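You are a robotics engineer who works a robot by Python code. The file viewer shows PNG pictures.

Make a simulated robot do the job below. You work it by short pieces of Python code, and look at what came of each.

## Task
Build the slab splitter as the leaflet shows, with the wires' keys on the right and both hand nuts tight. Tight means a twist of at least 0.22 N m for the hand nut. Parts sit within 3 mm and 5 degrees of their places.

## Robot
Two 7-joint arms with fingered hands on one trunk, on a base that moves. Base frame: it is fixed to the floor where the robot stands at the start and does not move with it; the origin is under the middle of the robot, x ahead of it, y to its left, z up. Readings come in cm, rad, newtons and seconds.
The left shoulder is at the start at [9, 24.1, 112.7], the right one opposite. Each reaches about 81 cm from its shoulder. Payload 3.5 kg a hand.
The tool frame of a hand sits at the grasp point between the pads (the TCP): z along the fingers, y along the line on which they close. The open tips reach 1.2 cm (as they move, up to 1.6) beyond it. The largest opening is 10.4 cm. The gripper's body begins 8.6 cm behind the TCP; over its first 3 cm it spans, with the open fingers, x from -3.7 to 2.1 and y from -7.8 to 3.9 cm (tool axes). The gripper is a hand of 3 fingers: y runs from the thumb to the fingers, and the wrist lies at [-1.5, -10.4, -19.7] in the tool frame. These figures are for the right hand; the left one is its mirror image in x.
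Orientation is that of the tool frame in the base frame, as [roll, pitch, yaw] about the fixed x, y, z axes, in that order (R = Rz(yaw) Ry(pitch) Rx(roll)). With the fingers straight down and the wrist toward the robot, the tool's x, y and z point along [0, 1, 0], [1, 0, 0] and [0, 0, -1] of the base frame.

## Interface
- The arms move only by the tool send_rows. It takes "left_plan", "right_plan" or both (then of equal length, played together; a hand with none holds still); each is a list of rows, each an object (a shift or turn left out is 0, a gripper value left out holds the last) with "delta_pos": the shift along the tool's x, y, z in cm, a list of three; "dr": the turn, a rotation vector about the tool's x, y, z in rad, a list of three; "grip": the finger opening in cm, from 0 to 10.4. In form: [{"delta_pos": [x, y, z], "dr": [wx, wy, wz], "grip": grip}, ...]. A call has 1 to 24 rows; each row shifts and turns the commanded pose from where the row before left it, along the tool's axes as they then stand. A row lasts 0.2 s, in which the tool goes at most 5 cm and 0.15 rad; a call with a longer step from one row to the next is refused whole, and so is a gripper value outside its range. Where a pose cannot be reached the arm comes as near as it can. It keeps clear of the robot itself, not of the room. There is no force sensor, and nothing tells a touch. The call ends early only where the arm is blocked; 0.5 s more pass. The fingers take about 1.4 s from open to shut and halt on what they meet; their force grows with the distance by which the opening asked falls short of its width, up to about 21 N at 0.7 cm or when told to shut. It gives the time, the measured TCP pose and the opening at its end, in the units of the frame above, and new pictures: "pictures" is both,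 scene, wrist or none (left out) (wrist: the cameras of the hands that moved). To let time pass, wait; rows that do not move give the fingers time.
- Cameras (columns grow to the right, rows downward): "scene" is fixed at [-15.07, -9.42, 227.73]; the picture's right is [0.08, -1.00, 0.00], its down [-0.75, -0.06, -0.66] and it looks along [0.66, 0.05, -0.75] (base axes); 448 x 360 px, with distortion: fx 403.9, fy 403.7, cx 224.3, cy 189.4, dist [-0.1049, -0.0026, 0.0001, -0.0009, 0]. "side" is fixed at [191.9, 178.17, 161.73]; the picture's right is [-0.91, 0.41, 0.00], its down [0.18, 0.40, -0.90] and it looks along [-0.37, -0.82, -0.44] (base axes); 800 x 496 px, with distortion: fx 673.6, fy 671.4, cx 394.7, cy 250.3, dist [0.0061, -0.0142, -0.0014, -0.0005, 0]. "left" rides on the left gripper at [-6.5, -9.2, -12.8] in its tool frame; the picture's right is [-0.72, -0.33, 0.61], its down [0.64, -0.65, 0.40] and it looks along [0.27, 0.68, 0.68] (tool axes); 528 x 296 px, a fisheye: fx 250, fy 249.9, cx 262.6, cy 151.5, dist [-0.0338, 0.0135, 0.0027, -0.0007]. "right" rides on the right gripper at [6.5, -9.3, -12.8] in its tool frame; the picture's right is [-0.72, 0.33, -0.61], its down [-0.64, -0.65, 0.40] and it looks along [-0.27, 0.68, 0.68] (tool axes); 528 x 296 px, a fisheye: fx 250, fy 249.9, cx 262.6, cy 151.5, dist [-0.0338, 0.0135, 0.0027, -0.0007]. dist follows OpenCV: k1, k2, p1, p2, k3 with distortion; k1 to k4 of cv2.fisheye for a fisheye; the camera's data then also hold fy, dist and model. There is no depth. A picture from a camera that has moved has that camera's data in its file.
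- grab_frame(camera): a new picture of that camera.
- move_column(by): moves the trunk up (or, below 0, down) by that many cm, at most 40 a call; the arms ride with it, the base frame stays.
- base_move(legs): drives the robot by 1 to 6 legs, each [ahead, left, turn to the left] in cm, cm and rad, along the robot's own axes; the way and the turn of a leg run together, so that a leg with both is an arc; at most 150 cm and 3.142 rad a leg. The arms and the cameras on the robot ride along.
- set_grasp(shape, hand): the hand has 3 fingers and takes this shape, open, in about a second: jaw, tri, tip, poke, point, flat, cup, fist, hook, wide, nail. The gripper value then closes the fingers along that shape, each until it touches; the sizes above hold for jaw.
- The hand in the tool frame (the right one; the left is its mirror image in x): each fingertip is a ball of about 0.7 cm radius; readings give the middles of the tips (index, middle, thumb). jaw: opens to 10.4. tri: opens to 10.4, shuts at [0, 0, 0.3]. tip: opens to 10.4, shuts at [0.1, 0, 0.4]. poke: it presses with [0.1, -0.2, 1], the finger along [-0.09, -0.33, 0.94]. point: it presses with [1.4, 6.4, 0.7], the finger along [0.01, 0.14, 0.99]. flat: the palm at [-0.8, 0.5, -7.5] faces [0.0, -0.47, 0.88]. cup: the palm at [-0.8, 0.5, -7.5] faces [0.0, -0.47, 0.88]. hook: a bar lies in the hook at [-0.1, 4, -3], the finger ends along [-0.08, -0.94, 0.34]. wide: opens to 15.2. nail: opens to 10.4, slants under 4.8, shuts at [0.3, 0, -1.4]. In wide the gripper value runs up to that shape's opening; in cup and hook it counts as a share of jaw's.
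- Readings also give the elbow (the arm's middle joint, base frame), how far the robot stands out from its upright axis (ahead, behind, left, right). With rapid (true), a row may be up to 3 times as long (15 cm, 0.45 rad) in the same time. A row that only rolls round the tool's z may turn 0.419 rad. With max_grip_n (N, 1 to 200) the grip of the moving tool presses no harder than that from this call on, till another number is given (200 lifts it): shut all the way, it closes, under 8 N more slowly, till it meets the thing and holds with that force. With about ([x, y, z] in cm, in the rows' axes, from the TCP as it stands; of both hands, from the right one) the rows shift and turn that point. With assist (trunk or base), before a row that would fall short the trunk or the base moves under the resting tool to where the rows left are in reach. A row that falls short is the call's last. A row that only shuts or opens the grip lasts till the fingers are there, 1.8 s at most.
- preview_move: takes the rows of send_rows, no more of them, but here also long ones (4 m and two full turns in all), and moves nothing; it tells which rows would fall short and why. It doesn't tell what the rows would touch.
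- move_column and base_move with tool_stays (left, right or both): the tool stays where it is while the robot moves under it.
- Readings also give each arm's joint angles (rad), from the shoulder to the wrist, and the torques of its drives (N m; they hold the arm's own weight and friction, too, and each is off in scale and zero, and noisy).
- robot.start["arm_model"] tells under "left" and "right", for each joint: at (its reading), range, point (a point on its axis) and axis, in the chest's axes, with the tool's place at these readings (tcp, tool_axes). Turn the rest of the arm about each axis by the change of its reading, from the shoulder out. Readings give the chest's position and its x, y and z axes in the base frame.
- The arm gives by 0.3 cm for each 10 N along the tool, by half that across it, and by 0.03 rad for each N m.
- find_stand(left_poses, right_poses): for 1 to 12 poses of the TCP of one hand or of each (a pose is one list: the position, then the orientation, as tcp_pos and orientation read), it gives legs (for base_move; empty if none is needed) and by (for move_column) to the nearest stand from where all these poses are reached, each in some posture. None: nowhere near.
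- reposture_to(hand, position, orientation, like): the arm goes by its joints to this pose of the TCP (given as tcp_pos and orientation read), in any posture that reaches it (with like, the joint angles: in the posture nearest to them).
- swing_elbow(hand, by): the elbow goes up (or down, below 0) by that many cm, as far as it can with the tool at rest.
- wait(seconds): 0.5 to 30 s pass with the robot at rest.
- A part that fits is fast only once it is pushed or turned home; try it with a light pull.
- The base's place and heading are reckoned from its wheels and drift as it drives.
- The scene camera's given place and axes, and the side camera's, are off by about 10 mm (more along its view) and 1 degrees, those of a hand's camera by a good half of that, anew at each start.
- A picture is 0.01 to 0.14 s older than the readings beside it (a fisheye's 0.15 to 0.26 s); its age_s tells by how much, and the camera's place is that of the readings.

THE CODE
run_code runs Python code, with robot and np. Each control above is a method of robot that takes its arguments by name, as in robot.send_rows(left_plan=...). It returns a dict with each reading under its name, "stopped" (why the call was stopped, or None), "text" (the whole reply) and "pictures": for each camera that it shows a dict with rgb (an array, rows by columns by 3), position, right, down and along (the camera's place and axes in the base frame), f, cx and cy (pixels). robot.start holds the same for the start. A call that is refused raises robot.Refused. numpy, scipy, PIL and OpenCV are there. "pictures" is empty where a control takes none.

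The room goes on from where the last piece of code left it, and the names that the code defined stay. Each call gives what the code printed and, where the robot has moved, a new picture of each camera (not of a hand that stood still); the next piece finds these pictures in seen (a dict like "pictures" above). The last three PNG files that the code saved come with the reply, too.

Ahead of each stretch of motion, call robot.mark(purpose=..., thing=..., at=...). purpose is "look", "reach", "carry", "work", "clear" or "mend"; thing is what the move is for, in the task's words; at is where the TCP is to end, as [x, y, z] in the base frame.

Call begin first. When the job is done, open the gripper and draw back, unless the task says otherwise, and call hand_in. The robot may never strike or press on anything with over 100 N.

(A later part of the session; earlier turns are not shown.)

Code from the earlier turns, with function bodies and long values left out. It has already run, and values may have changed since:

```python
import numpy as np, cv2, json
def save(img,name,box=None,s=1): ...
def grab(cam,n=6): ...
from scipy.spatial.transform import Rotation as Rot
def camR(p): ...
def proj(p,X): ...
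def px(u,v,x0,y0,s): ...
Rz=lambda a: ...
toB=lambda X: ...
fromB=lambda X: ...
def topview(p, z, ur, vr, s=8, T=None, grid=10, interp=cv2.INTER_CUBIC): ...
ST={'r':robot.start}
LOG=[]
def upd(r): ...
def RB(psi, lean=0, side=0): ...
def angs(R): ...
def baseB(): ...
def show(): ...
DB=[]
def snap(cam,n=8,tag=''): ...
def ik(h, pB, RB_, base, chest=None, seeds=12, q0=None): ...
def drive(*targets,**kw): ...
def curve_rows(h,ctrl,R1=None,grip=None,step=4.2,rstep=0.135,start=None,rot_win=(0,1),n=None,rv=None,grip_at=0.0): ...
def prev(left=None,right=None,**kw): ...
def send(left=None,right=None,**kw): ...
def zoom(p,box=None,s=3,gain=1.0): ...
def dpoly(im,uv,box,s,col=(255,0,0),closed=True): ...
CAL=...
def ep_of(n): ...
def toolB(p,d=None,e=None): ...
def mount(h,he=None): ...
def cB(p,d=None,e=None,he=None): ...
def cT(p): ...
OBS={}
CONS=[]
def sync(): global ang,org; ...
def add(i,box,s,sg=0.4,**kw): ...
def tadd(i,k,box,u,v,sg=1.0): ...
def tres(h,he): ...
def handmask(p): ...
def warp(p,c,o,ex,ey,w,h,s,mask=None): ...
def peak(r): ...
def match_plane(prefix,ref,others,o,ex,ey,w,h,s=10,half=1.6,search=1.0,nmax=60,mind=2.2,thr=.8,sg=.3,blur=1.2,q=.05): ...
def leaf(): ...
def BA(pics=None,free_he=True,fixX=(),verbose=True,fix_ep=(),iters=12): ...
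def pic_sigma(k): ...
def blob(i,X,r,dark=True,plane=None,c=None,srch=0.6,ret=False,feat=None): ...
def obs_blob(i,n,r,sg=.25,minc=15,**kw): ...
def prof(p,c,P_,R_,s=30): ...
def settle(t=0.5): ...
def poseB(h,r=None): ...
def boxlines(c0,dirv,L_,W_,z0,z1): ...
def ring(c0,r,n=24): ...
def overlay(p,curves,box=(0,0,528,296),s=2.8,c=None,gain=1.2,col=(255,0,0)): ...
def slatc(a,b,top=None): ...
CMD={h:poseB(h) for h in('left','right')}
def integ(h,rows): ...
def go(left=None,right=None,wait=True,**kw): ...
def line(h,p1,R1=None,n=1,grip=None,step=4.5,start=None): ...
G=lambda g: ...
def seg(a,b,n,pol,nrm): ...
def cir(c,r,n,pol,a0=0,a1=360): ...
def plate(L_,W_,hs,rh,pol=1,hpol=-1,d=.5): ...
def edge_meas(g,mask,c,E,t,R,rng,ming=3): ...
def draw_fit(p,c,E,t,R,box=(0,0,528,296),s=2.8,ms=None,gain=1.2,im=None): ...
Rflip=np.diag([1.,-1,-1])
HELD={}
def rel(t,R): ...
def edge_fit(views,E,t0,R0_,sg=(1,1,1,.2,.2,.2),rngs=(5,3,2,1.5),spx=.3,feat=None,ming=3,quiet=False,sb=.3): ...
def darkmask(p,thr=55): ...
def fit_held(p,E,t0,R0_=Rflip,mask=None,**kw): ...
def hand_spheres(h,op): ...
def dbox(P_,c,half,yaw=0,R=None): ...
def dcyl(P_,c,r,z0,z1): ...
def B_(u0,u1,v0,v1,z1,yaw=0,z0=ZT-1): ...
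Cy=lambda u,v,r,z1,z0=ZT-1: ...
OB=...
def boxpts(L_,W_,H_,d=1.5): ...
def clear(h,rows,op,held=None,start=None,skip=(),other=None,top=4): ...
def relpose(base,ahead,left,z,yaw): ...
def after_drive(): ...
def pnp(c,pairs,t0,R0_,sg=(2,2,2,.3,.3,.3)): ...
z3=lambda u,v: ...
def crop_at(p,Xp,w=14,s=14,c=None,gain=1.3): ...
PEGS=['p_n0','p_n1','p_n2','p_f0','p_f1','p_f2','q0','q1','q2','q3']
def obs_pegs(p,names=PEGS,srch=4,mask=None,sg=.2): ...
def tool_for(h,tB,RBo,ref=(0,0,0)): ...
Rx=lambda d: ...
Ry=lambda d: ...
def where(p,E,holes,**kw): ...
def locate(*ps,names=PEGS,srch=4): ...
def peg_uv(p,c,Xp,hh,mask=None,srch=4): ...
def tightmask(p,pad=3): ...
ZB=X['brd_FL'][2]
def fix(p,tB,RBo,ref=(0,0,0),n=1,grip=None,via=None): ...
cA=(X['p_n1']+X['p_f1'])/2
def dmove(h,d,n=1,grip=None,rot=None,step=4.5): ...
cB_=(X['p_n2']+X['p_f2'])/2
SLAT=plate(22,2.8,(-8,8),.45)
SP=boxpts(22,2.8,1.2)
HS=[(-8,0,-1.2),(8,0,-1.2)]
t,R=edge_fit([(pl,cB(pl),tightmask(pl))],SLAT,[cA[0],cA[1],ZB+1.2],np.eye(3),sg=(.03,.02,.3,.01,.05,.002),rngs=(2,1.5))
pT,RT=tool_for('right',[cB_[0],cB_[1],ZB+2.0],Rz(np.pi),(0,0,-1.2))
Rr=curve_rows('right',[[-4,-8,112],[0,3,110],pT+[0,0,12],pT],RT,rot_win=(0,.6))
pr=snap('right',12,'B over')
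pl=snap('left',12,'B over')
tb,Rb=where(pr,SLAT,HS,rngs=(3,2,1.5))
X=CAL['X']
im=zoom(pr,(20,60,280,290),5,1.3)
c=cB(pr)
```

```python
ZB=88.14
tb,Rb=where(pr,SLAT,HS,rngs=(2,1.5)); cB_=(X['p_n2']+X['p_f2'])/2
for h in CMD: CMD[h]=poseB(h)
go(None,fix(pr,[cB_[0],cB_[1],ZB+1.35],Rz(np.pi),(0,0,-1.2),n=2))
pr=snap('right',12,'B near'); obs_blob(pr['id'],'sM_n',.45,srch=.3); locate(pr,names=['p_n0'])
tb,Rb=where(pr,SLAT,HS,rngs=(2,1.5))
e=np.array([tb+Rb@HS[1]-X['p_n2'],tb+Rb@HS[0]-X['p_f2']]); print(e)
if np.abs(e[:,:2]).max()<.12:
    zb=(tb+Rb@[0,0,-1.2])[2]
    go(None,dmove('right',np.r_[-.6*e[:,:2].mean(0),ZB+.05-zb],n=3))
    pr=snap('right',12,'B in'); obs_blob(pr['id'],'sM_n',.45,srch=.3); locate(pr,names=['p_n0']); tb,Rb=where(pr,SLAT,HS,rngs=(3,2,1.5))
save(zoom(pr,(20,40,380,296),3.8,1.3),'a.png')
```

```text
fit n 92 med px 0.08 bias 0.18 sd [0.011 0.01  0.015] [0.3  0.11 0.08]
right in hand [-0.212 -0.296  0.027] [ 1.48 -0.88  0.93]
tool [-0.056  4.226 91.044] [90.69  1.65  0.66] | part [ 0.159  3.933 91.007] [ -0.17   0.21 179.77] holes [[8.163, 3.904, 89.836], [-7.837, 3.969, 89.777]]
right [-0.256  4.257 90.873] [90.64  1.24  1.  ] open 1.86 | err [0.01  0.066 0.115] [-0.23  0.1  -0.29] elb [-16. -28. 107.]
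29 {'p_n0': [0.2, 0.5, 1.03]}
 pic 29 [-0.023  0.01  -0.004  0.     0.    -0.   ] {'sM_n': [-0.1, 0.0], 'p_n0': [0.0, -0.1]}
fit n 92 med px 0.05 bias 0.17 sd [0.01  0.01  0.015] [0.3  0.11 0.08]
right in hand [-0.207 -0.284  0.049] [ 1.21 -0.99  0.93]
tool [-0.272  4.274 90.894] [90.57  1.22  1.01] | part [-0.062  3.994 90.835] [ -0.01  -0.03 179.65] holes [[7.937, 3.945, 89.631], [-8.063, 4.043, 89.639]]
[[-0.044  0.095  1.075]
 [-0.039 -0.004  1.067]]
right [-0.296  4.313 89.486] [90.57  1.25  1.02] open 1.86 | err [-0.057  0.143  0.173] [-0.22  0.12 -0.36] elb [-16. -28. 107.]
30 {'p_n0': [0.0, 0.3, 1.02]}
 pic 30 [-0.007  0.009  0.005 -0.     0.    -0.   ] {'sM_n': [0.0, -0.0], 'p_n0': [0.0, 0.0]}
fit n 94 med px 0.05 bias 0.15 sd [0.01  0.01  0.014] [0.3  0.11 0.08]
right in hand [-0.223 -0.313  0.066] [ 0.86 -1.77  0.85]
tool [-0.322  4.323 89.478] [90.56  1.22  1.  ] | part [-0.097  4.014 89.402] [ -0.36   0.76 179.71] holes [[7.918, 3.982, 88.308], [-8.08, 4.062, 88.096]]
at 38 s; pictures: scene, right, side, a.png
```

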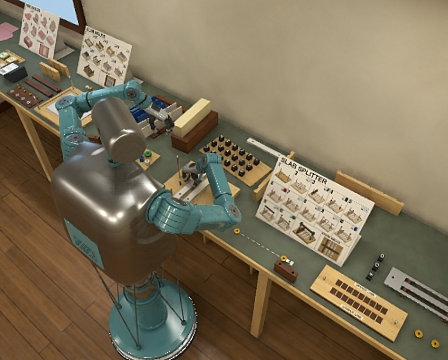

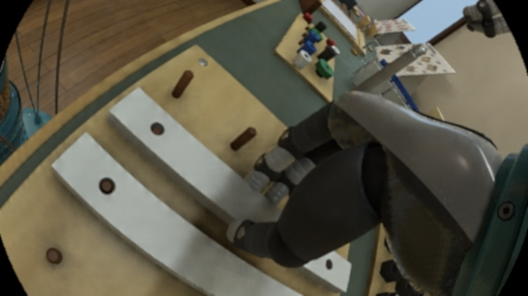

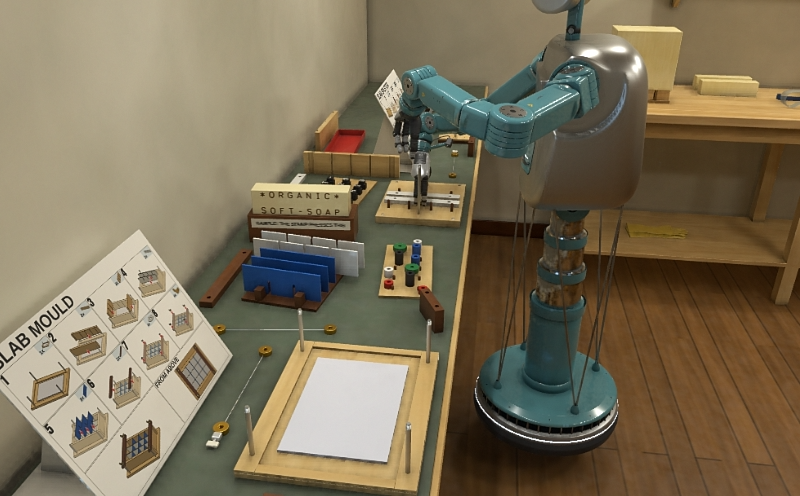

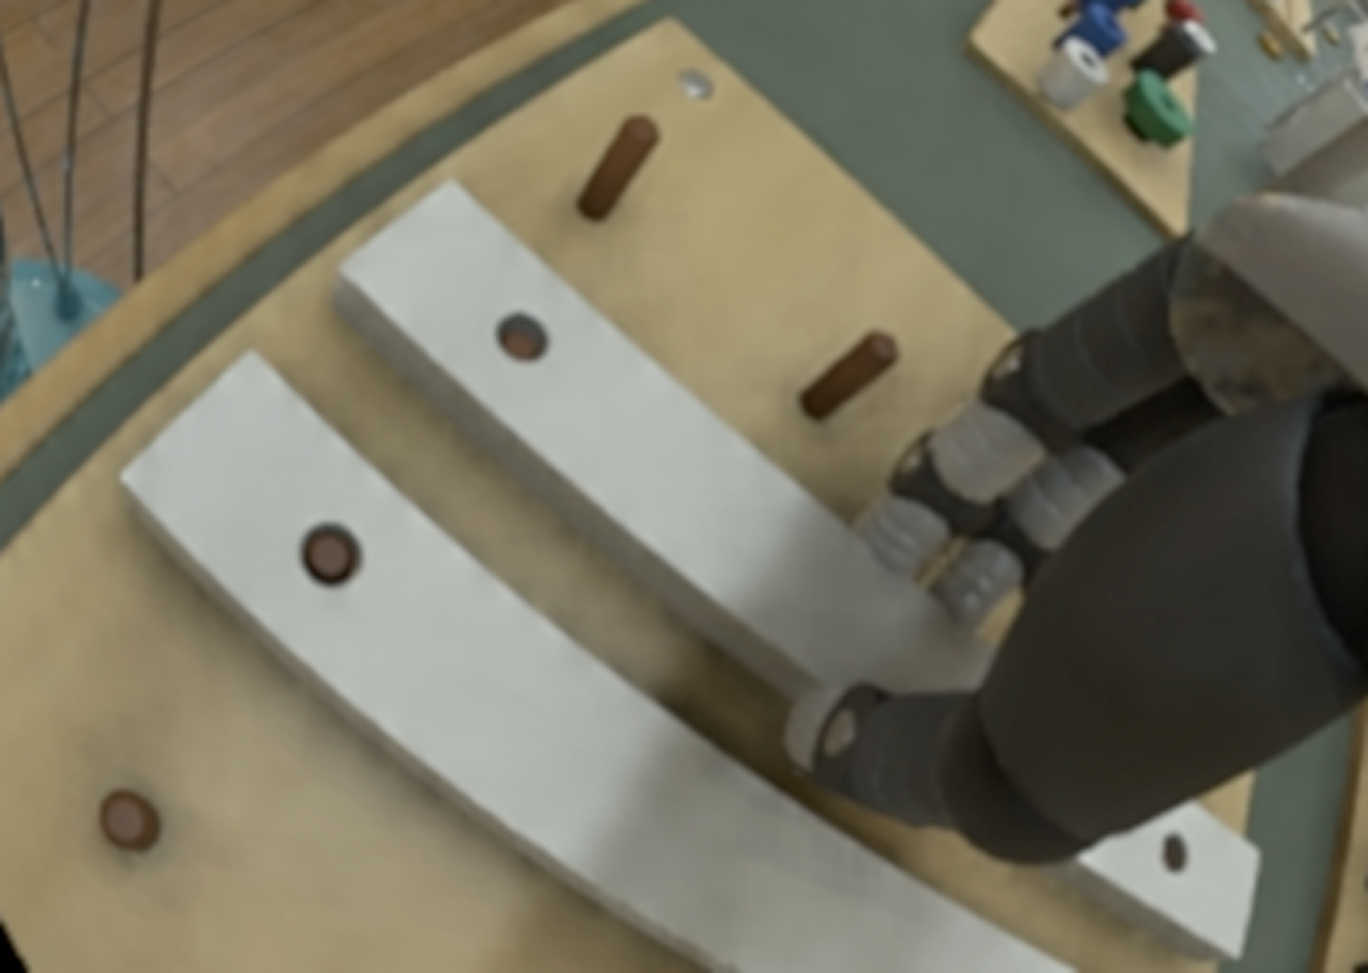

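```python
robot.mark(purpose='clear',thing='second slat',at=list(fromB([-12,-25,108])))
p,R=poseB('right')
Rr=G(3.4)+curve_rows('right',[p+[0,0,14],p+[0,0,24],[-12,-25,109]],RB(35),rot_win=(.45,1))
print(clear('right',Rr,3.4)); go(None,Rr)
OB['slatL']=B_(-11,11,2.55,5.35,ZB+1.2)
def tv(p,z,ur,vr,s,grid=2,c=None): return topview(c or cB(p),z,ur,vr,s,T=lambda a:a,grid=grid)
pr=snap('right',12,'after B'); sdn=grab('side',6); sdn['cam']='side'
save(np.vstack([tv(DB[4],86.05,(38,52),(-22,8),30),tv(DB[20],86.05,(38,52),(-22,8),30),tv(DB[9],86.05,(38,52),(45,75),30)]),'a.png')
```

```text
[('board', (0.23, 0, 2)), ('slatM', (0.43, 0, 2)), ('q1', (1.11, 0, 3)), ('q2', (1.14, 0, 4))]
right [ -9.41  -19.148 109.764] [49.3   0.42  0.26] open 3.27 | err [2.387 6.145 1.076] [ 0.24 -0.04 13.94] elb [-27. -50. 116.]
at 43 s; pictures: scene, right, side, a.png
```

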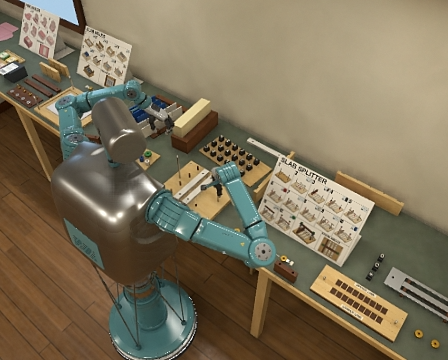

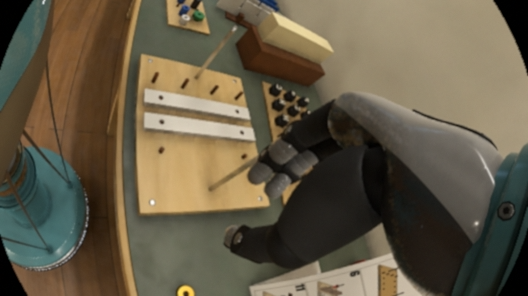

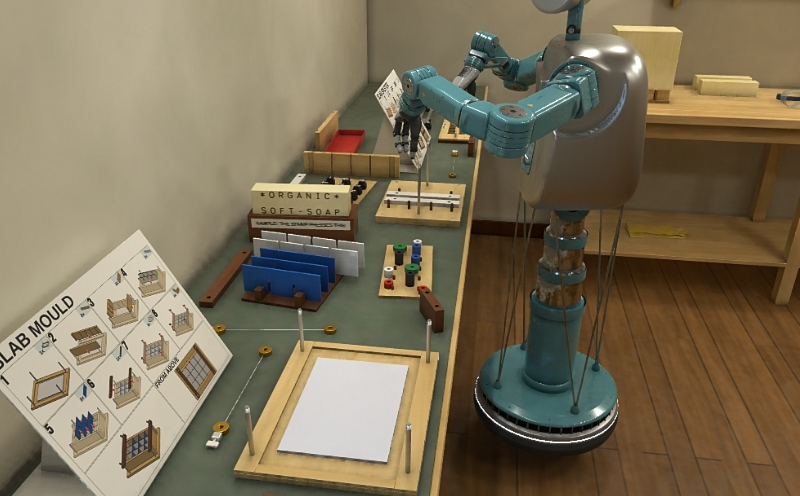

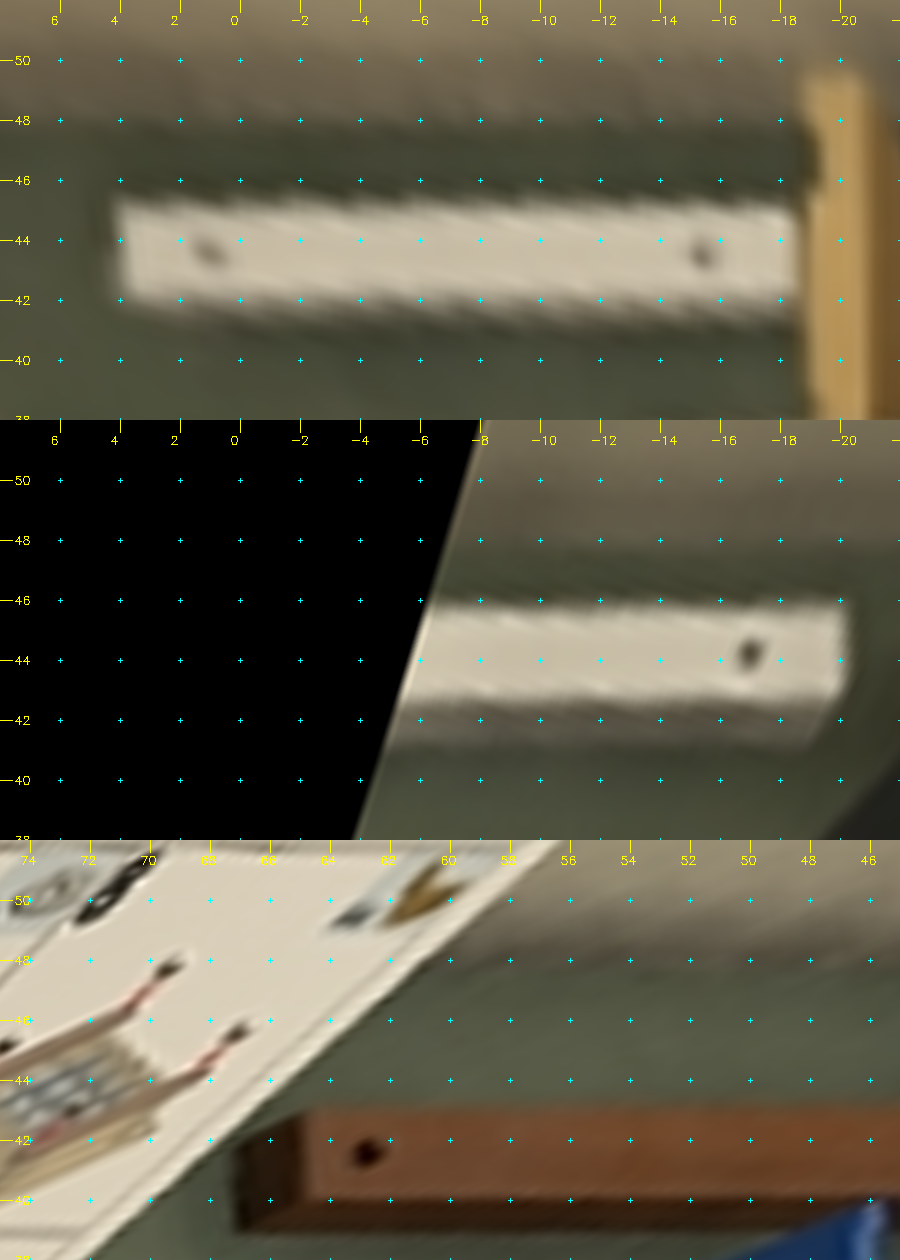

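```python
print(LOG[-2]['text'])
OB['wall']=B_(47.7,60,-150,200,200)
X=CAL['X']; print(X['slatC_h1'],X['slatC_h2'])
for b in[(-39,-16,-38),(-39,-14,-33)]:
    print(ik('left',[41.1,-5.6,87.2],RB(0,2),b,seeds=2),ik('left',[38,-5.6,98],RB(0,2),b,seeds=2))
def sweep(tg,held={},n=12):
    """clearance of both hands while the base drives an arc to tg"""
    b=baseB(); th=np.radians(tg[2]-b[2]); d=Rz(-np.radians(b[2]))@np.array([tg[0]-b[0],tg[1]-b[1],0])
    if abs(th)>1e-4: d=Rz(-th/2)@d*(th/2)/np.sin(th/2)
    for h in('left','right'):
        p,R=poseB(h); Rb=Rz(np.radians(b[2])); pr_=Rb.T@(p-[b[0],b[1],0]); Rr_=Rb.T@R; c=np.array([b[0],b[1],0]); rows=[]; pc,Rc=p,R
        for i in range(n):
            c=c+Rz(np.radians(b[2])+th*(i+.5)/n)@d/n; Q=Rz(np.radians(b[2])+th*(i+1)/n); pn,Rn=c+Q@pr_,Q@Rr_
            rows.append({'delta_pos':Rc.T@(pn-pc),'dr':Rot.from_matrix(Rc.T@Rn).as_rotvec()}); pc,Rc=pn,Rn
        print(h,'ends',pc.round(1),angs(Rc).round(0),clear(h,rows,ST['r'][h+'_opening'],held.get(h),top=3))
sweep((-39,-16,-38))
```

```text
time_s: 42.4
left_tcp_pos: [117.68, 30.55, 109.88]
left_orientation: [-3.14, 0.0, -0.029]
left_opening: 3.76
left_shape: jaw
left_fingertips: [[-0.59, 2.61, 0.42], [1.07, 2.64, 0.36], [0.0, -2.77, 0.36]]
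left_joint angles: [1.377, 1.119, -1.155, 1.969, 1.67, -1.143, -0.239]
left_joint torques: [12.5, 2.31, 6.23, 0.0, 0.17, 0.34, 0.12]
left_elbow: [111.6, 67.0, 124.14]
right_tcp_pos: [86.35, 1.66, 109.74]
right_orientation: [3.132, -0.003, 1.872]
right_opening: 3.27
right_shape: jaw
right_fingertips: [[0.6, 2.38, 0.31], [-1.07, 2.47, 0.45], [0.01, -2.53, 0.25]]
right_joint angles: [0.714, 1.047, -0.4, 2.513, 1.351, -1.456, 0.302]
right_joint torques: [6.87, 3.38, 3.62, -0.53, -0.08, 0.72, -0.09]
right_elbow: [55.63, -15.21, 116.11]
right hand out of reach, approached as far as the arm can: row 14 (row 14: joint 4 at its end (1 is at the shoulder); short by 3.0 cm and 0.122 rad)
right joints allow a turn about the tool's z of: [0.0, -3.665]
trunk travel left (down, up): [-36.8, 38.6]
robot x, y, heading: [67.89, 35.37, -0.562]
stands out: [49.7, 24.0, 57.2, 56.9]
chest position: [70.29, 33.92, 127.38]
chest axes: [[0.8444, -0.5298, -0.0795], [0.5315, 0.8471, -0.0002], [0.0675, -0.0421, 0.9968]]
[42.661 -0.056 87.142] [ 42.701 -16.058  87.141]
(np.float64(0.0), np.float64(0.9), array([ 0.9 ,  0.93, -0.96,  0.94,  0.73, -0.78,  0.85]), array([  6.,   8., 115.])) (np.float64(0.0), np.float64(0.96), array([ 1.01,  1.19, -1.02,  1.39,  0.81, -1.05,  0.99]), array([  6.,  14., 120.]))
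(np.float64(0.0), np.float64(0.72), array([ 1.04,  0.72, -1.03,  0.76,  0.71, -0.77,  0.79]), array([  6.,   7., 114.])) (np.float64(0.0), np.float64(0.91), array([ 1.11,  0.98, -1.04,  1.28,  0.74, -1.1 ,  0.93]), array([  6.,  14., 119.]))
left ends [ 10.  -25.9 109.9] [-98.  -0.   0.] [('leaflet', (5.5, 11, 1)), ('rodL', (8.04, 1, 0)), ('rodR', (11.51, 7, 0))]
right ends [-24.1 -51.4 109.8] [11.  0.  0.] [('rodR', (11.42, 0, 4)), ('fenceA', (17.79, 9, 1)), ('board', (20.74, 0, 0))]
at 43 s; pictures: none, as the robot has not moved
```

```python
def go(left=None,right=None,wait=True,force=False,**kw):
    n=max(len(left or []),len(right or []))
    if n<=24 and not force:
        t=prev(left,right)
        if 'every row is in reach' not in t: print('NOT SENT:',t); raise RuntimeError('short')
    r=send(left,right,**kw); st=r.get('stopped')
    if st or 'out of reach' in r['text'] or 'blocked' in r['text']: print([l for l in r['text'].split('\n') if 'reach' in l or 'block' in l or 'stop' in l]); st=st or 'short'
    if wait: settle()
    for h,w in(('left',left),('right',right)):
        if w:
            p,R=poseB(h); print(h,p,angs(R).round(2),'open',ST['r'][h+'_opening'],'elb',toB(ST['r'][h+'_elbow']).round(0),'t',ST['r']['time_s'])
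    return st
robot.mark(purpose='reach',thing='third slat',at=list(fromB([41.1,-5.6,87.2])))
drive((-39,-16,-38)); show()
L=curve_rows('left',[[16,-10,112],[33,-6,108],[36,-5.6,99]],RB(0,2),grip=6.6,rot_win=(0,.9))
print(len(L),clear('left',L,6.6)); go(L)
pl=snap('left',12,'C high'); pr=snap('right',12,'stand3')
X=CAL['X']
def marks(p,names=None,box=(0,0,528,296),s=2.8,gain=1.2):
    im=zoom(p,box,s,gain); c=cB(p)
    for n in names or [n for n in CAL['X'] if '#' not in n]:
        Xc=(CAL['X'][n]-c['position'])@camR(c)
        if Xc[2]<.3*np.linalg.norm(Xc): continue
        uv=(proj(c,CAL['X'][n])[0]-box[:2]+.5)*s-.5; q=tuple(uv.round().astype(int).tolist()); cv2.drawMarker(im,q,(255,0,0),cv2.MARKER_CROSS,10,1); cv2.putText(im,n,(q[0]+5,q[1]-5),0,.4,(0,255,255),1)
    return im
save(marks(pl),'a.png'); save(marks(pr),'b.png')
```

```text
t 45.4 base [-38.935 -15.782 -37.208] chest [63.75, 17.54, 127.46] pitch 4.6
left [  9.926 -25.298 109.907] [-96.934  -0.096   0.103] open 3.76 jaw elbow [  6.981  11.677 124.01 ] q [1.377, 1.119, -1.155, 1.969, 1.67, -1.143, -0.239]
right [-23.881 -51.208 109.822] [12.185  0.519  0.274] open 3.27 jaw elbow [-55.93  -65.402 116.03 ] q [0.716, 1.045, -0.401, 2.512, 1.351, -1.457, 0.3]
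14 [('leaflet', (4.64, 1, 1)), ('wall', (5.58, 13, 5)), ('letters', (8.16, 13, 2)), ('table', (11.66, 13, 2))]
left [36.127 -5.613 99.025] [-0.13  1.94 -0.21] open 6.81 elb [  5.  15. 123.] t 49.0
at 49 s; pictures: scene, right, left, side, a.png, b.png
```

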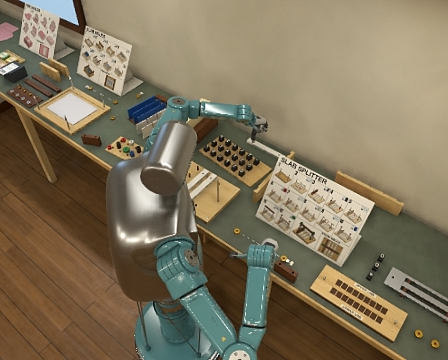

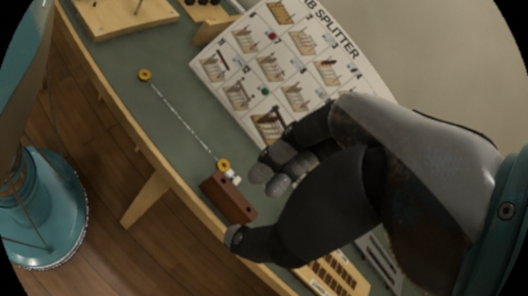

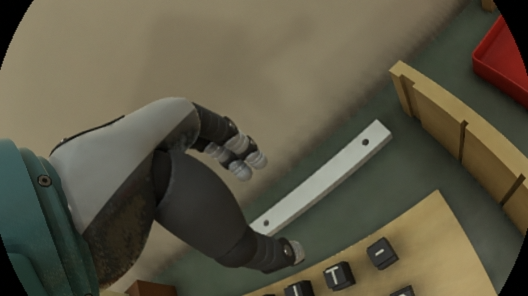

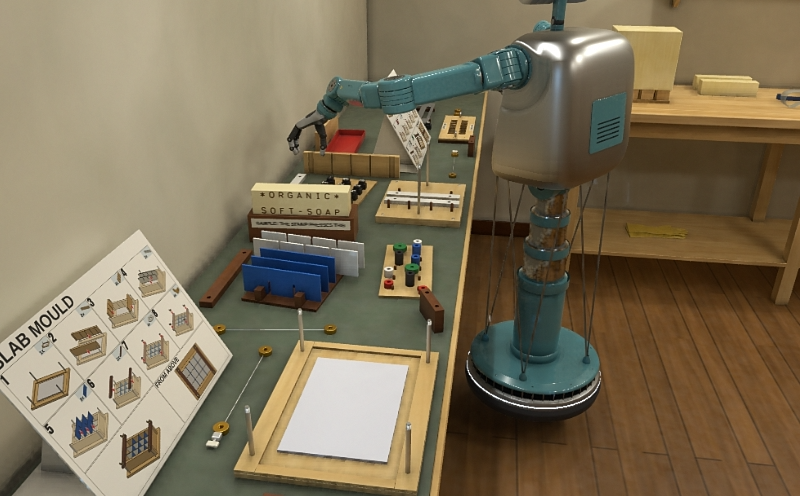

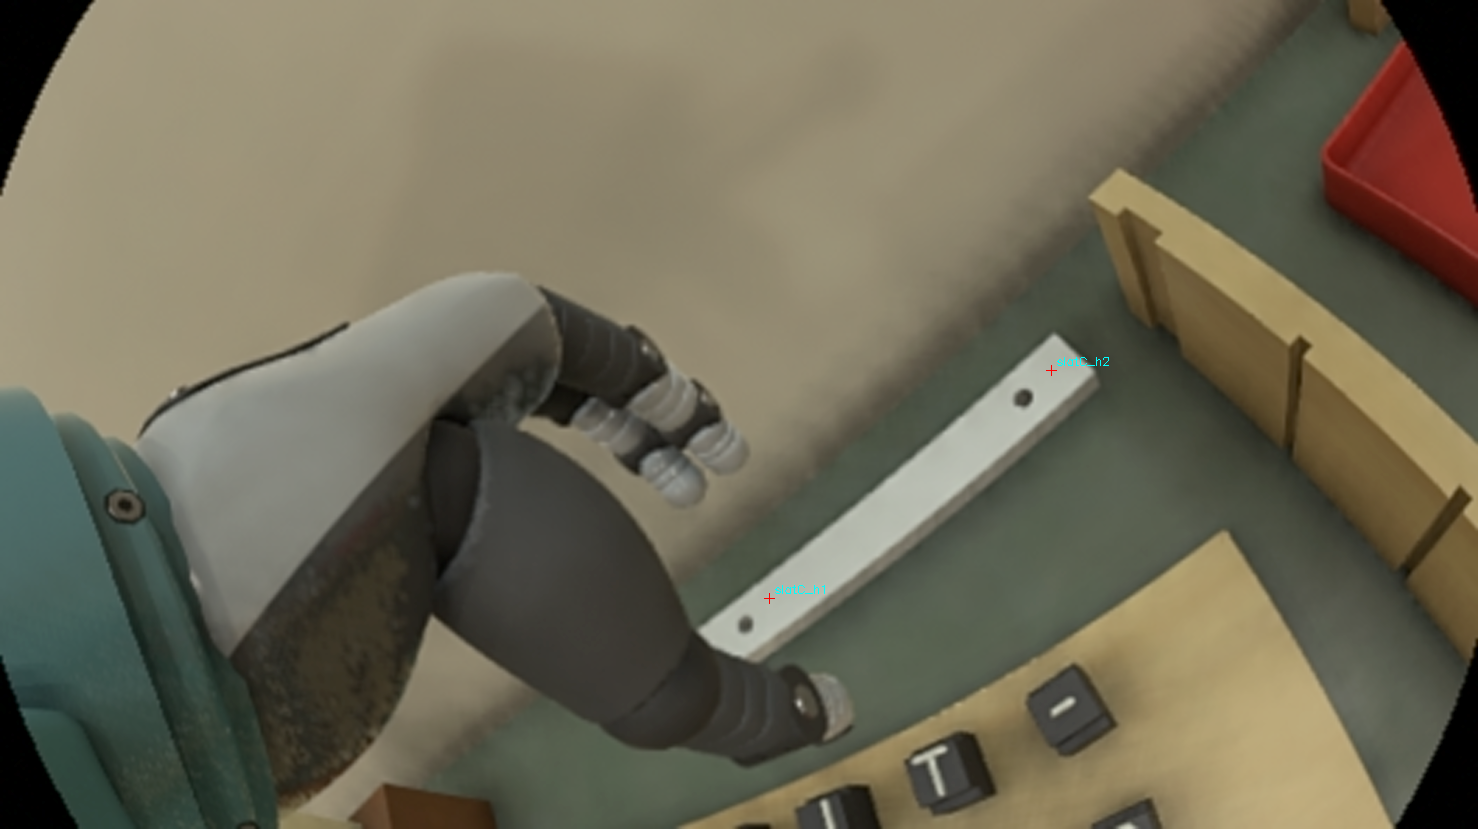

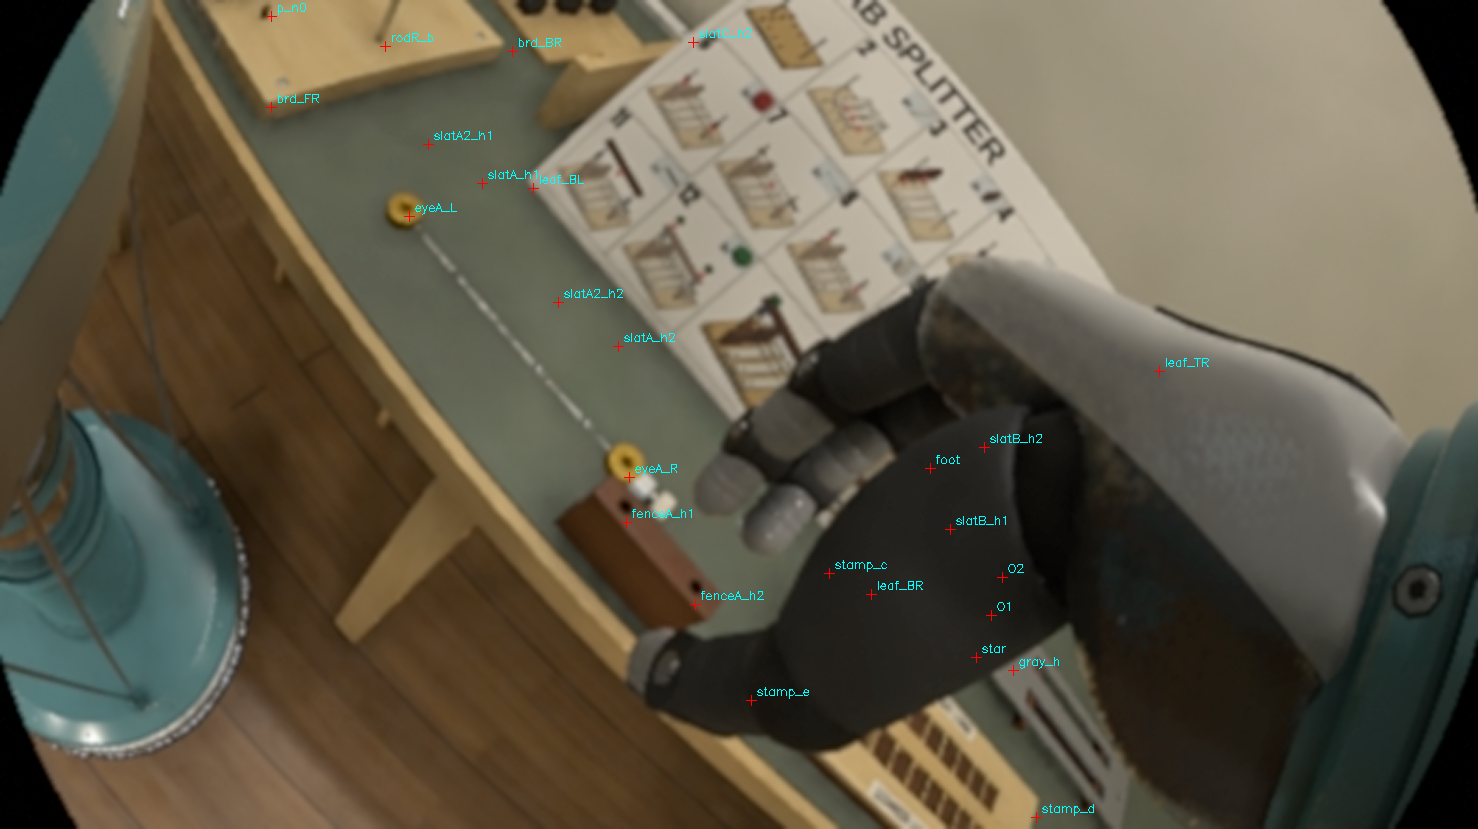

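```python
add(pl['id'],(0,0),2.8,slatC_h1=(745,624),slatC_h2=(1023,398))
add(pr['id'],(0,0),2.8,eyeA_L=(405,207),eyeA_R=(626,461),fenceA_h1=(626,507),fenceA_h2=(696,586),leaf_BL=(533,174),p_n0=(266,12))
BA(verbose=False)
for n in['slatC_h1','slatC_h2']: obs_blob(pl['id'],n,.45,srch=.4,sg=.2)
for n in['eyeA_L','eyeA_R','fenceA_h1','fenceA_h2']: obs_blob(pr['id'],n,.45,srch=.3)
BA(verbose=2); X=CAL['X']; show()
tC,RC=edge_fit([(pl,cB(pl),darkmask(pl))],SLAT,(X['slatC_h1']+X['slatC_h2'])/2,Rz(np.pi/2),sg=(1,1,.05,.005,.005,.1),rngs=(3,2,1.5)); print(tC,Rot.from_matrix(RC).as_euler('xyz',degrees=True),X['slatC_h1'],X['slatC_h2'])
save(tv(pl,86.05,(30,52),(-26,8),36),'a.png')
```

```text
('he', 'left') [-0.12, 0.0019, -0.5638, 0.0085, -0.007, -0.0064] sd [0.0379, 0.0338, 0.0476, 0.0009, 0.0009, 0.0012]
('he', 'right') [-0.3623, 0.6931, 0.2467, 0.0009, -0.0046, -0.0098] sd [0.0349, 0.0324, 0.047, 0.0011, 0.0011, 0.001]
('ep', 2) [104.4488, 12.8785, -0.5589] sd [0.0607, 0.0697, 0.0014]
('ep', 3) [104.6234, 13.792, -0.5391] sd [0.0979, 0.0887, 0.002]
pic 32 left C high 2 med 0.06 [ 0.006  0.001  0.007 -0.    -0.     0.   ] []
pic 33 right stand3 6 med 0.11 [-0.006 -0.001 -0.001  0.     0.     0.   ] [('leaf_BL', [-1.6, 1.4])]
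t 49.0 base [-38.916 -15.908 -38.323] chest [63.88, 17.54, 127.11] pitch 4.6
left [36.327 -7.179 99.025] [-1.241  1.936 -0.205] open 6.81 jaw elbow [  6.053  14.223 122.72 ] q [1.223, 1.241, -1.29, 1.477, 0.855, -1.037, 1.079]
right [-24.539 -51.546 109.786] [11.069  0.49   0.276] open 3.27 jaw elbow [-57.023 -65.347 115.9  ] q [0.728, 1.044, -0.4, 2.513, 1.36, -1.464, 0.305]
fit n 118 med px 0.05 bias 0.18 sd [0.018 0.013 0.028] [0.25 0.24 0.16]
[42.666 -8.051 87.081] [ 0.191 -0.071 90.07 ] [42.645 -0.056 87.135] [ 42.636 -16.056  87.135]
at 49 s; pictures: a.png
```

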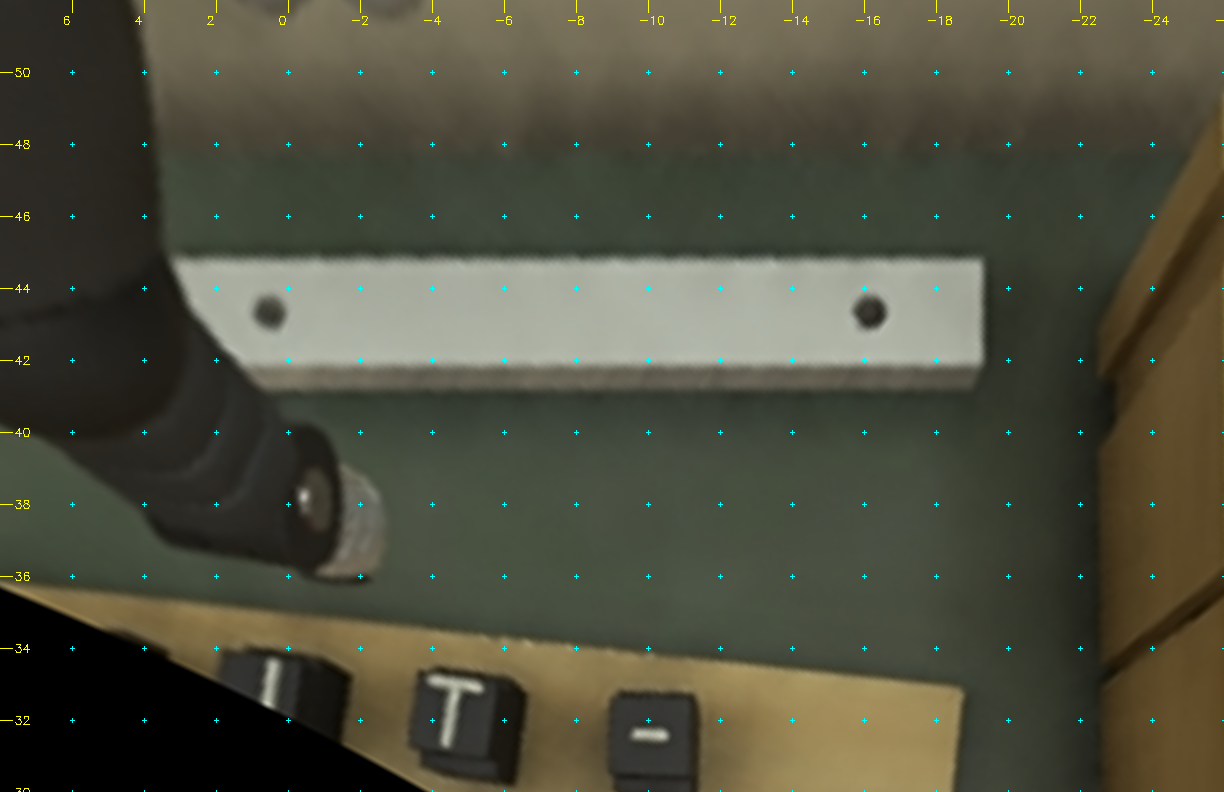

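```python
tips=np.array(ST['r']['left_fingertips']); print(tips)
RT=RB(0,2); uT=45.08-(RT@tips[:2].mean(0))[0]; print(uT)
pT=np.array([uT,-5.75,89.0])
L=curve_rows('left',[[uT-.5,-5.75,95],pT],RT,step=3); print(clear('left',L+line('left',pT-[0,0,1.7],start=(pT,RT)),6.75))
go(L); pl=snap('left',12,'C low')
tC2,RC2=edge_fit([(pl,cB(pl),darkmask(pl))],SLAT,tC,RC,sg=(1,1,.05,.005,.005,.1),rngs=(4,3,2,1.5)); print(tC2,Rot.from_matrix(RC2).as_euler('xyz',degrees=True))
P_,R_=toolB(pl); print([P_+R_@t for t in np.array(ST['r']['left_fingertips'])])
sdn=grab('side',6); sdn['cam']='side'; save(zoom(sdn,(250,120,350,200),10),'a.png')
```

```text
[[-0.62  3.96  0.45]
 [ 1.08  4.05  0.34]
 [-0.04 -4.07  0.29]]
41.06365443659103
[('letters', (-0.73, 4, 11)), ('table', (-0.04, 4, 2)), ('wall', (0.47, 4, 5)), ('mouldside', (9.96, 4, 20))]
left [41.092 -5.657 88.958] [-0.18  2.15  0.12] open 6.81 elb [  7.   9. 118.] t 50.8
fit n 86 med px 0.06 bias 0.13 sd [0.032 0.016 0.041] [0.23 0.19 0.15]
[42.71  -7.986 87.107] [-0.001 -0.032 90.073]
[array([45.046, -6.294, 88.633]), array([45.138, -4.595, 88.75 ]), array([37.018, -5.687, 88.495])]
at 51 s; pictures: scene, left, side, a.png
```

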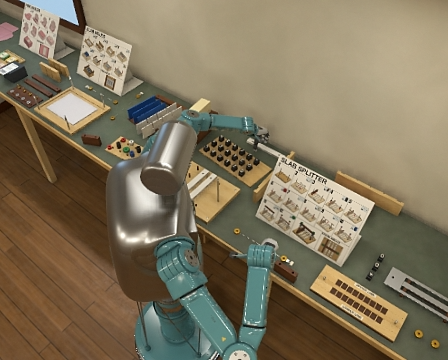

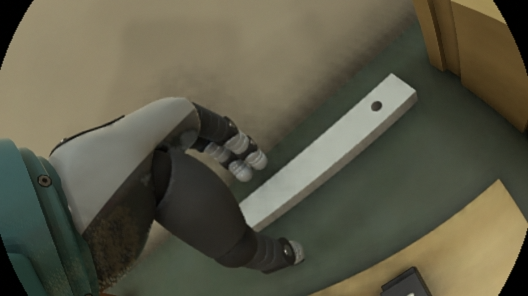

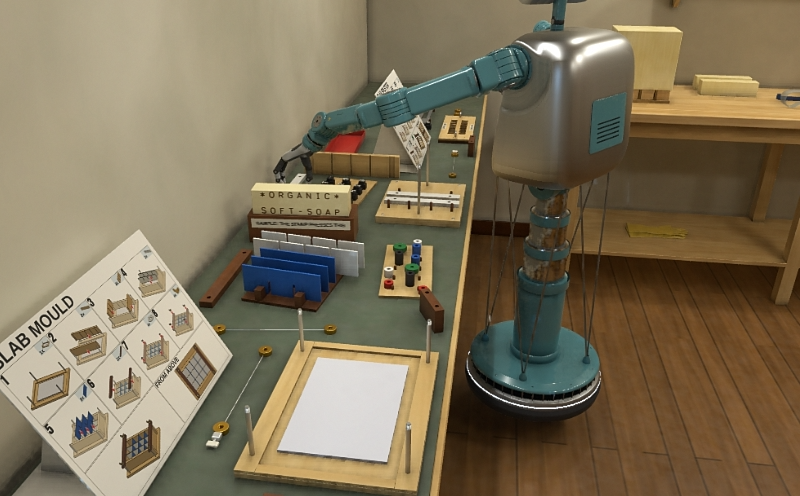

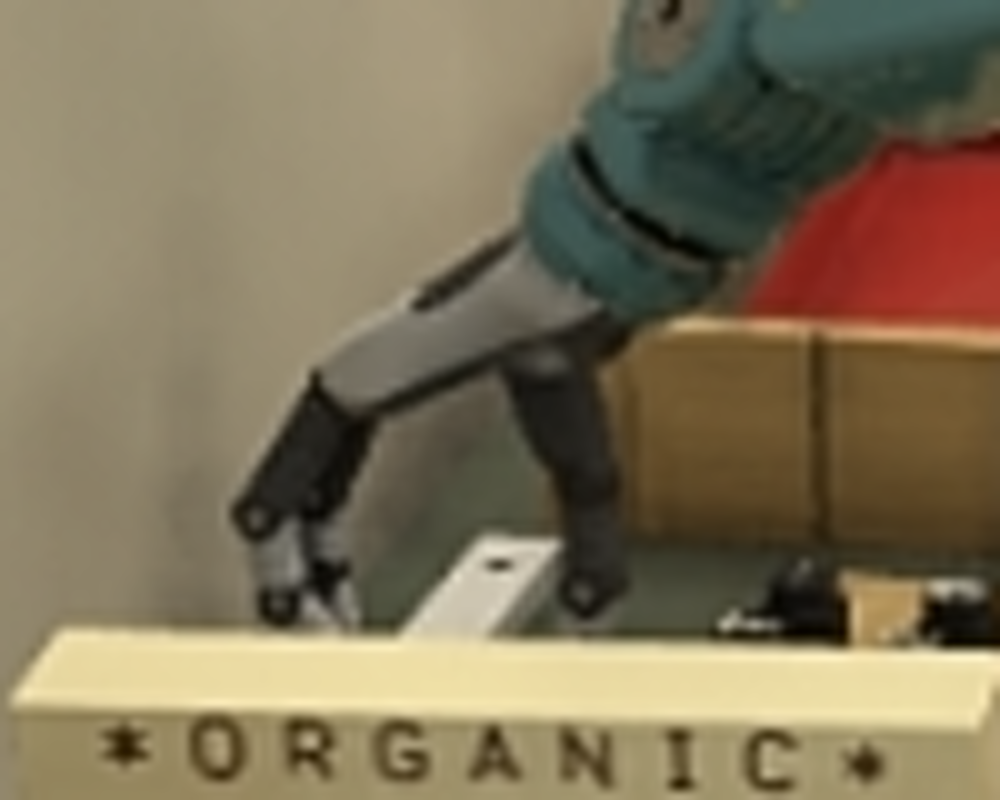

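```python
go(dmove('left',[0,0,-1.62],n=3)+G(0))
pl=snap('left',12,'C grip'); print(ST['r']['left_fingertips'])
save(zoom(pl,(180,20,528,296),4,1.2),'a.png')
```

```text
left [41.102 -5.78  87.281] [0.24 2.04 0.09] open 1.75 elb [  7.   8. 117.] t 54.7
[[-0.54, 1.36, 0.41], [0.92, 1.34, 0.43], [-0.06, -2.44, 0.33]]
at 55 s; pictures: scene, left, side, a.png
```

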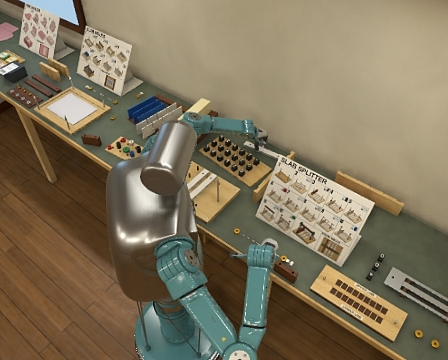

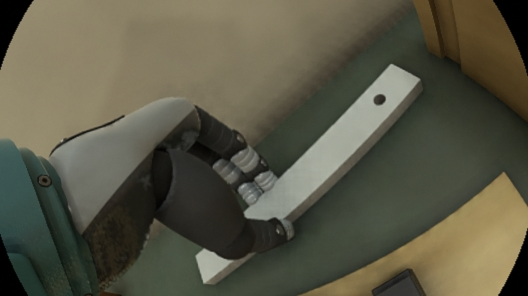

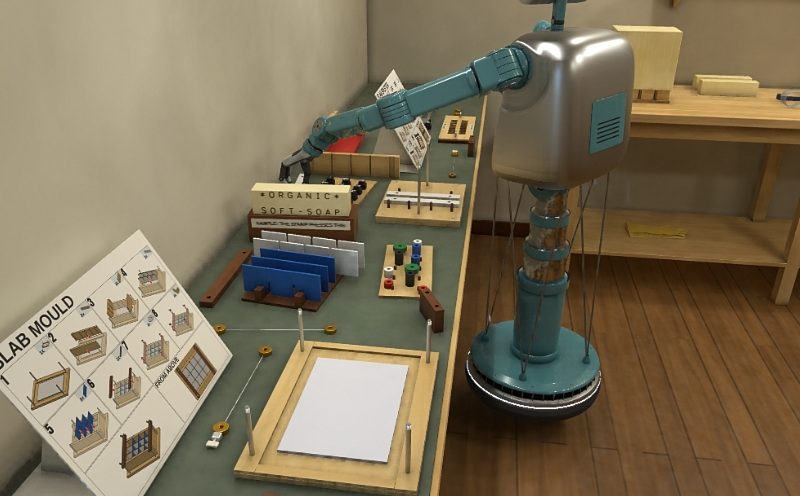

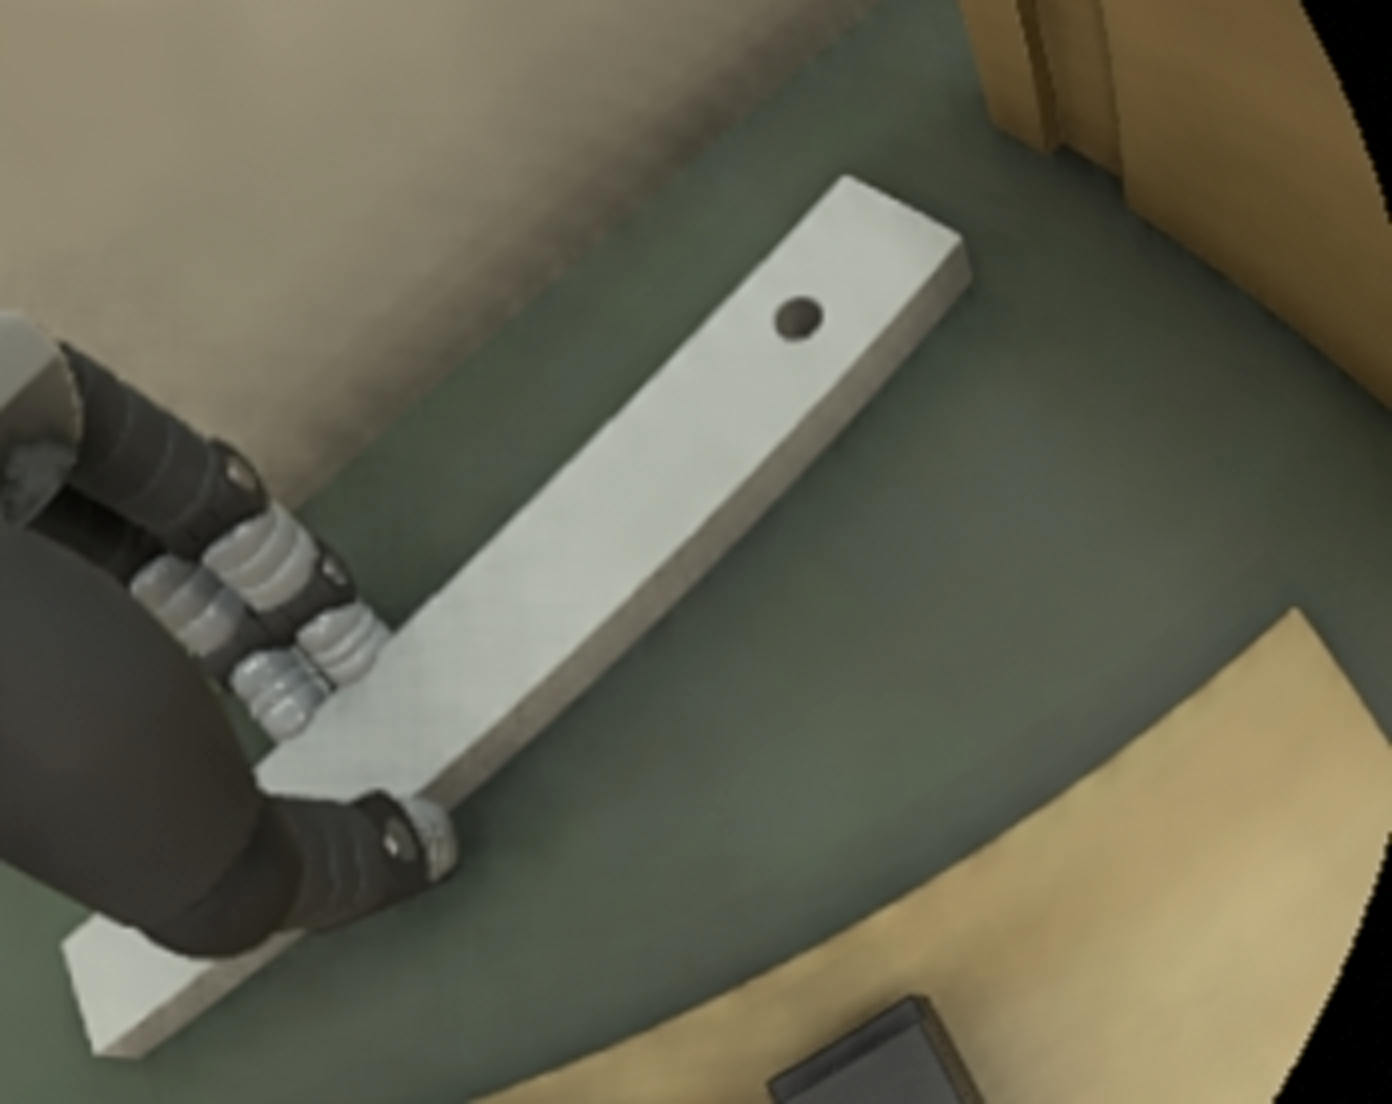

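```python
z4=lambda u,v:px(u,v,180,20,4)
t,R=pnp(cT(pl),[([-11,-1.4,0],z4(845,175)),([-11,1.4,0],z4(962,236)),([-8,0,0],z4(798,318)),([11,1.4,0],z4(95,1052)),([11,-1.4,0],z4(62,944))],[-2.3,-.4,.1],Rflip)
HELD['left']=fit_held(pl,SLAT,t,R,rngs=(2,1.5,1.5))
cC=(X['p_n0']+X['p_f0'])/2
pT,RT=tool_for('left',[cC[0],cC[1],ZB+2.6],Rx(-1.5),(0,0,-1.2)); print(pT,angs(RT))
p,R=poseB('left'); OB['letters']=B_(17,34,-18,18,89.6)
L=curve_rows('left',[p+[-1,1,10],[30,-1,102],[22,-2,99],[8,-4,97],pT+[1,0,4],pT],RT,rot_win=(.12,.72))
fA=(X['fenceA_h1']+X['fenceA_h2'])/2; d=X['fenceA_h1']-X['fenceA_h2']; psF=np.degrees(np.arctan2(d[1],d[0]))-90; print(fA,psF)
Rr=curve_rows('right',[[fA[0],fA[1],104],[fA[0],fA[1],96]],RB(psF),grip=3.8,n=len(L))
print(len(L),clear('left',L,2.8,(SP,HELD['left']),top=6),clear('right',Rr,3.8)); print(prev(L,Rr))
```

```text
pnp [-0.   0.   0.   0.  -0.  -0.  -0.   0.3  0.1 -0.3]
fit n 93 med px 0.06 bias 0.10 sd [0.017 0.014 0.017] [0.3  0.14 0.11]
left in hand [-2.471 -0.183  0.228] [ 1.62  0.12 -6.26]
[ 2.418 -5.871 92.183] [-96.263   3.114   0.137]
[-11.897 -54.516  91.462] -1.270399730517596
21 [('table', (0.43, 0, 25)), ('rodR', (0.82, 20, 5)), ('wall', (1.75, 0, 5)), ('slatM', (2.14, 20, 2)), ('board', (2.6, 20, 25)), ('mouldside', (2.75, 0, 24))] [('fenceA', (3.57, 20, 2)), ('wireA', (8.01, 20, 0)), ('table', (8.75, 20, 0)), ('stamp', (11.24, 20, 1))]
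every row is in reach
left fingertips at the last pose, as now bent (base frame): [[102.3, 7.0, 91.9], [103.6, 6.1, 91.9], [105.1, 9.7, 91.8]]
right fingertips at the last pose, as now bent (base frame): [[68.7, -27.8, 95.6], [67.8, -29.2, 95.6], [64.3, -25.7, 95.7]]
at 55 s; pictures: scene, side
```

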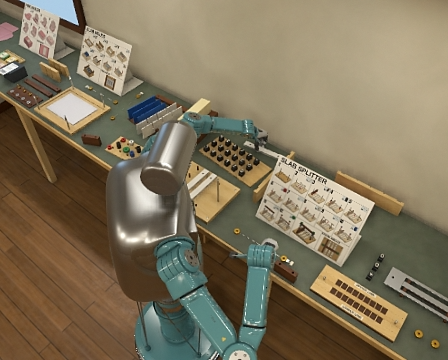

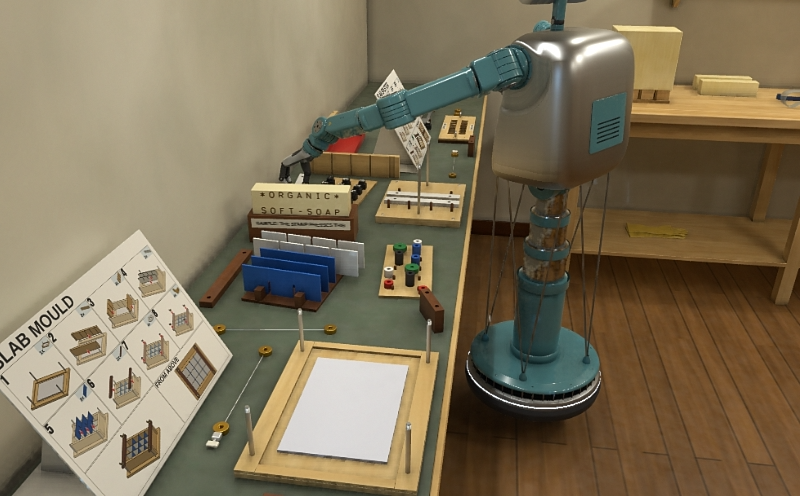

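```python
robot.mark(purpose='carry',thing='third slat',at=list(fromB(pT-[0,0,2.6])))
go(L,Rr)
pl=snap('left',12,'C over'); pr=snap('right',12,'fA hover')
save(marks(pl,PEGS+['sM_n','sM_f','screwFL','brd_FR','brd_FL','rodR_b','rodR_t','eyeA_L']),'a.png'); save(marks(pr),'b.png')
```

```text
left [ 2.125 -5.696 92.167] [-96.5    2.99  -0.12] open 1.57 elb [ -4.  25. 130.] t 60.3
right [-11.784 -54.745  96.115] [-1.24  0.34 -0.19] open 3.6 elb [-49. -61. 108.] t 60.3
at 60 s; pictures: scene, right, left, side, a.png, b.png
```

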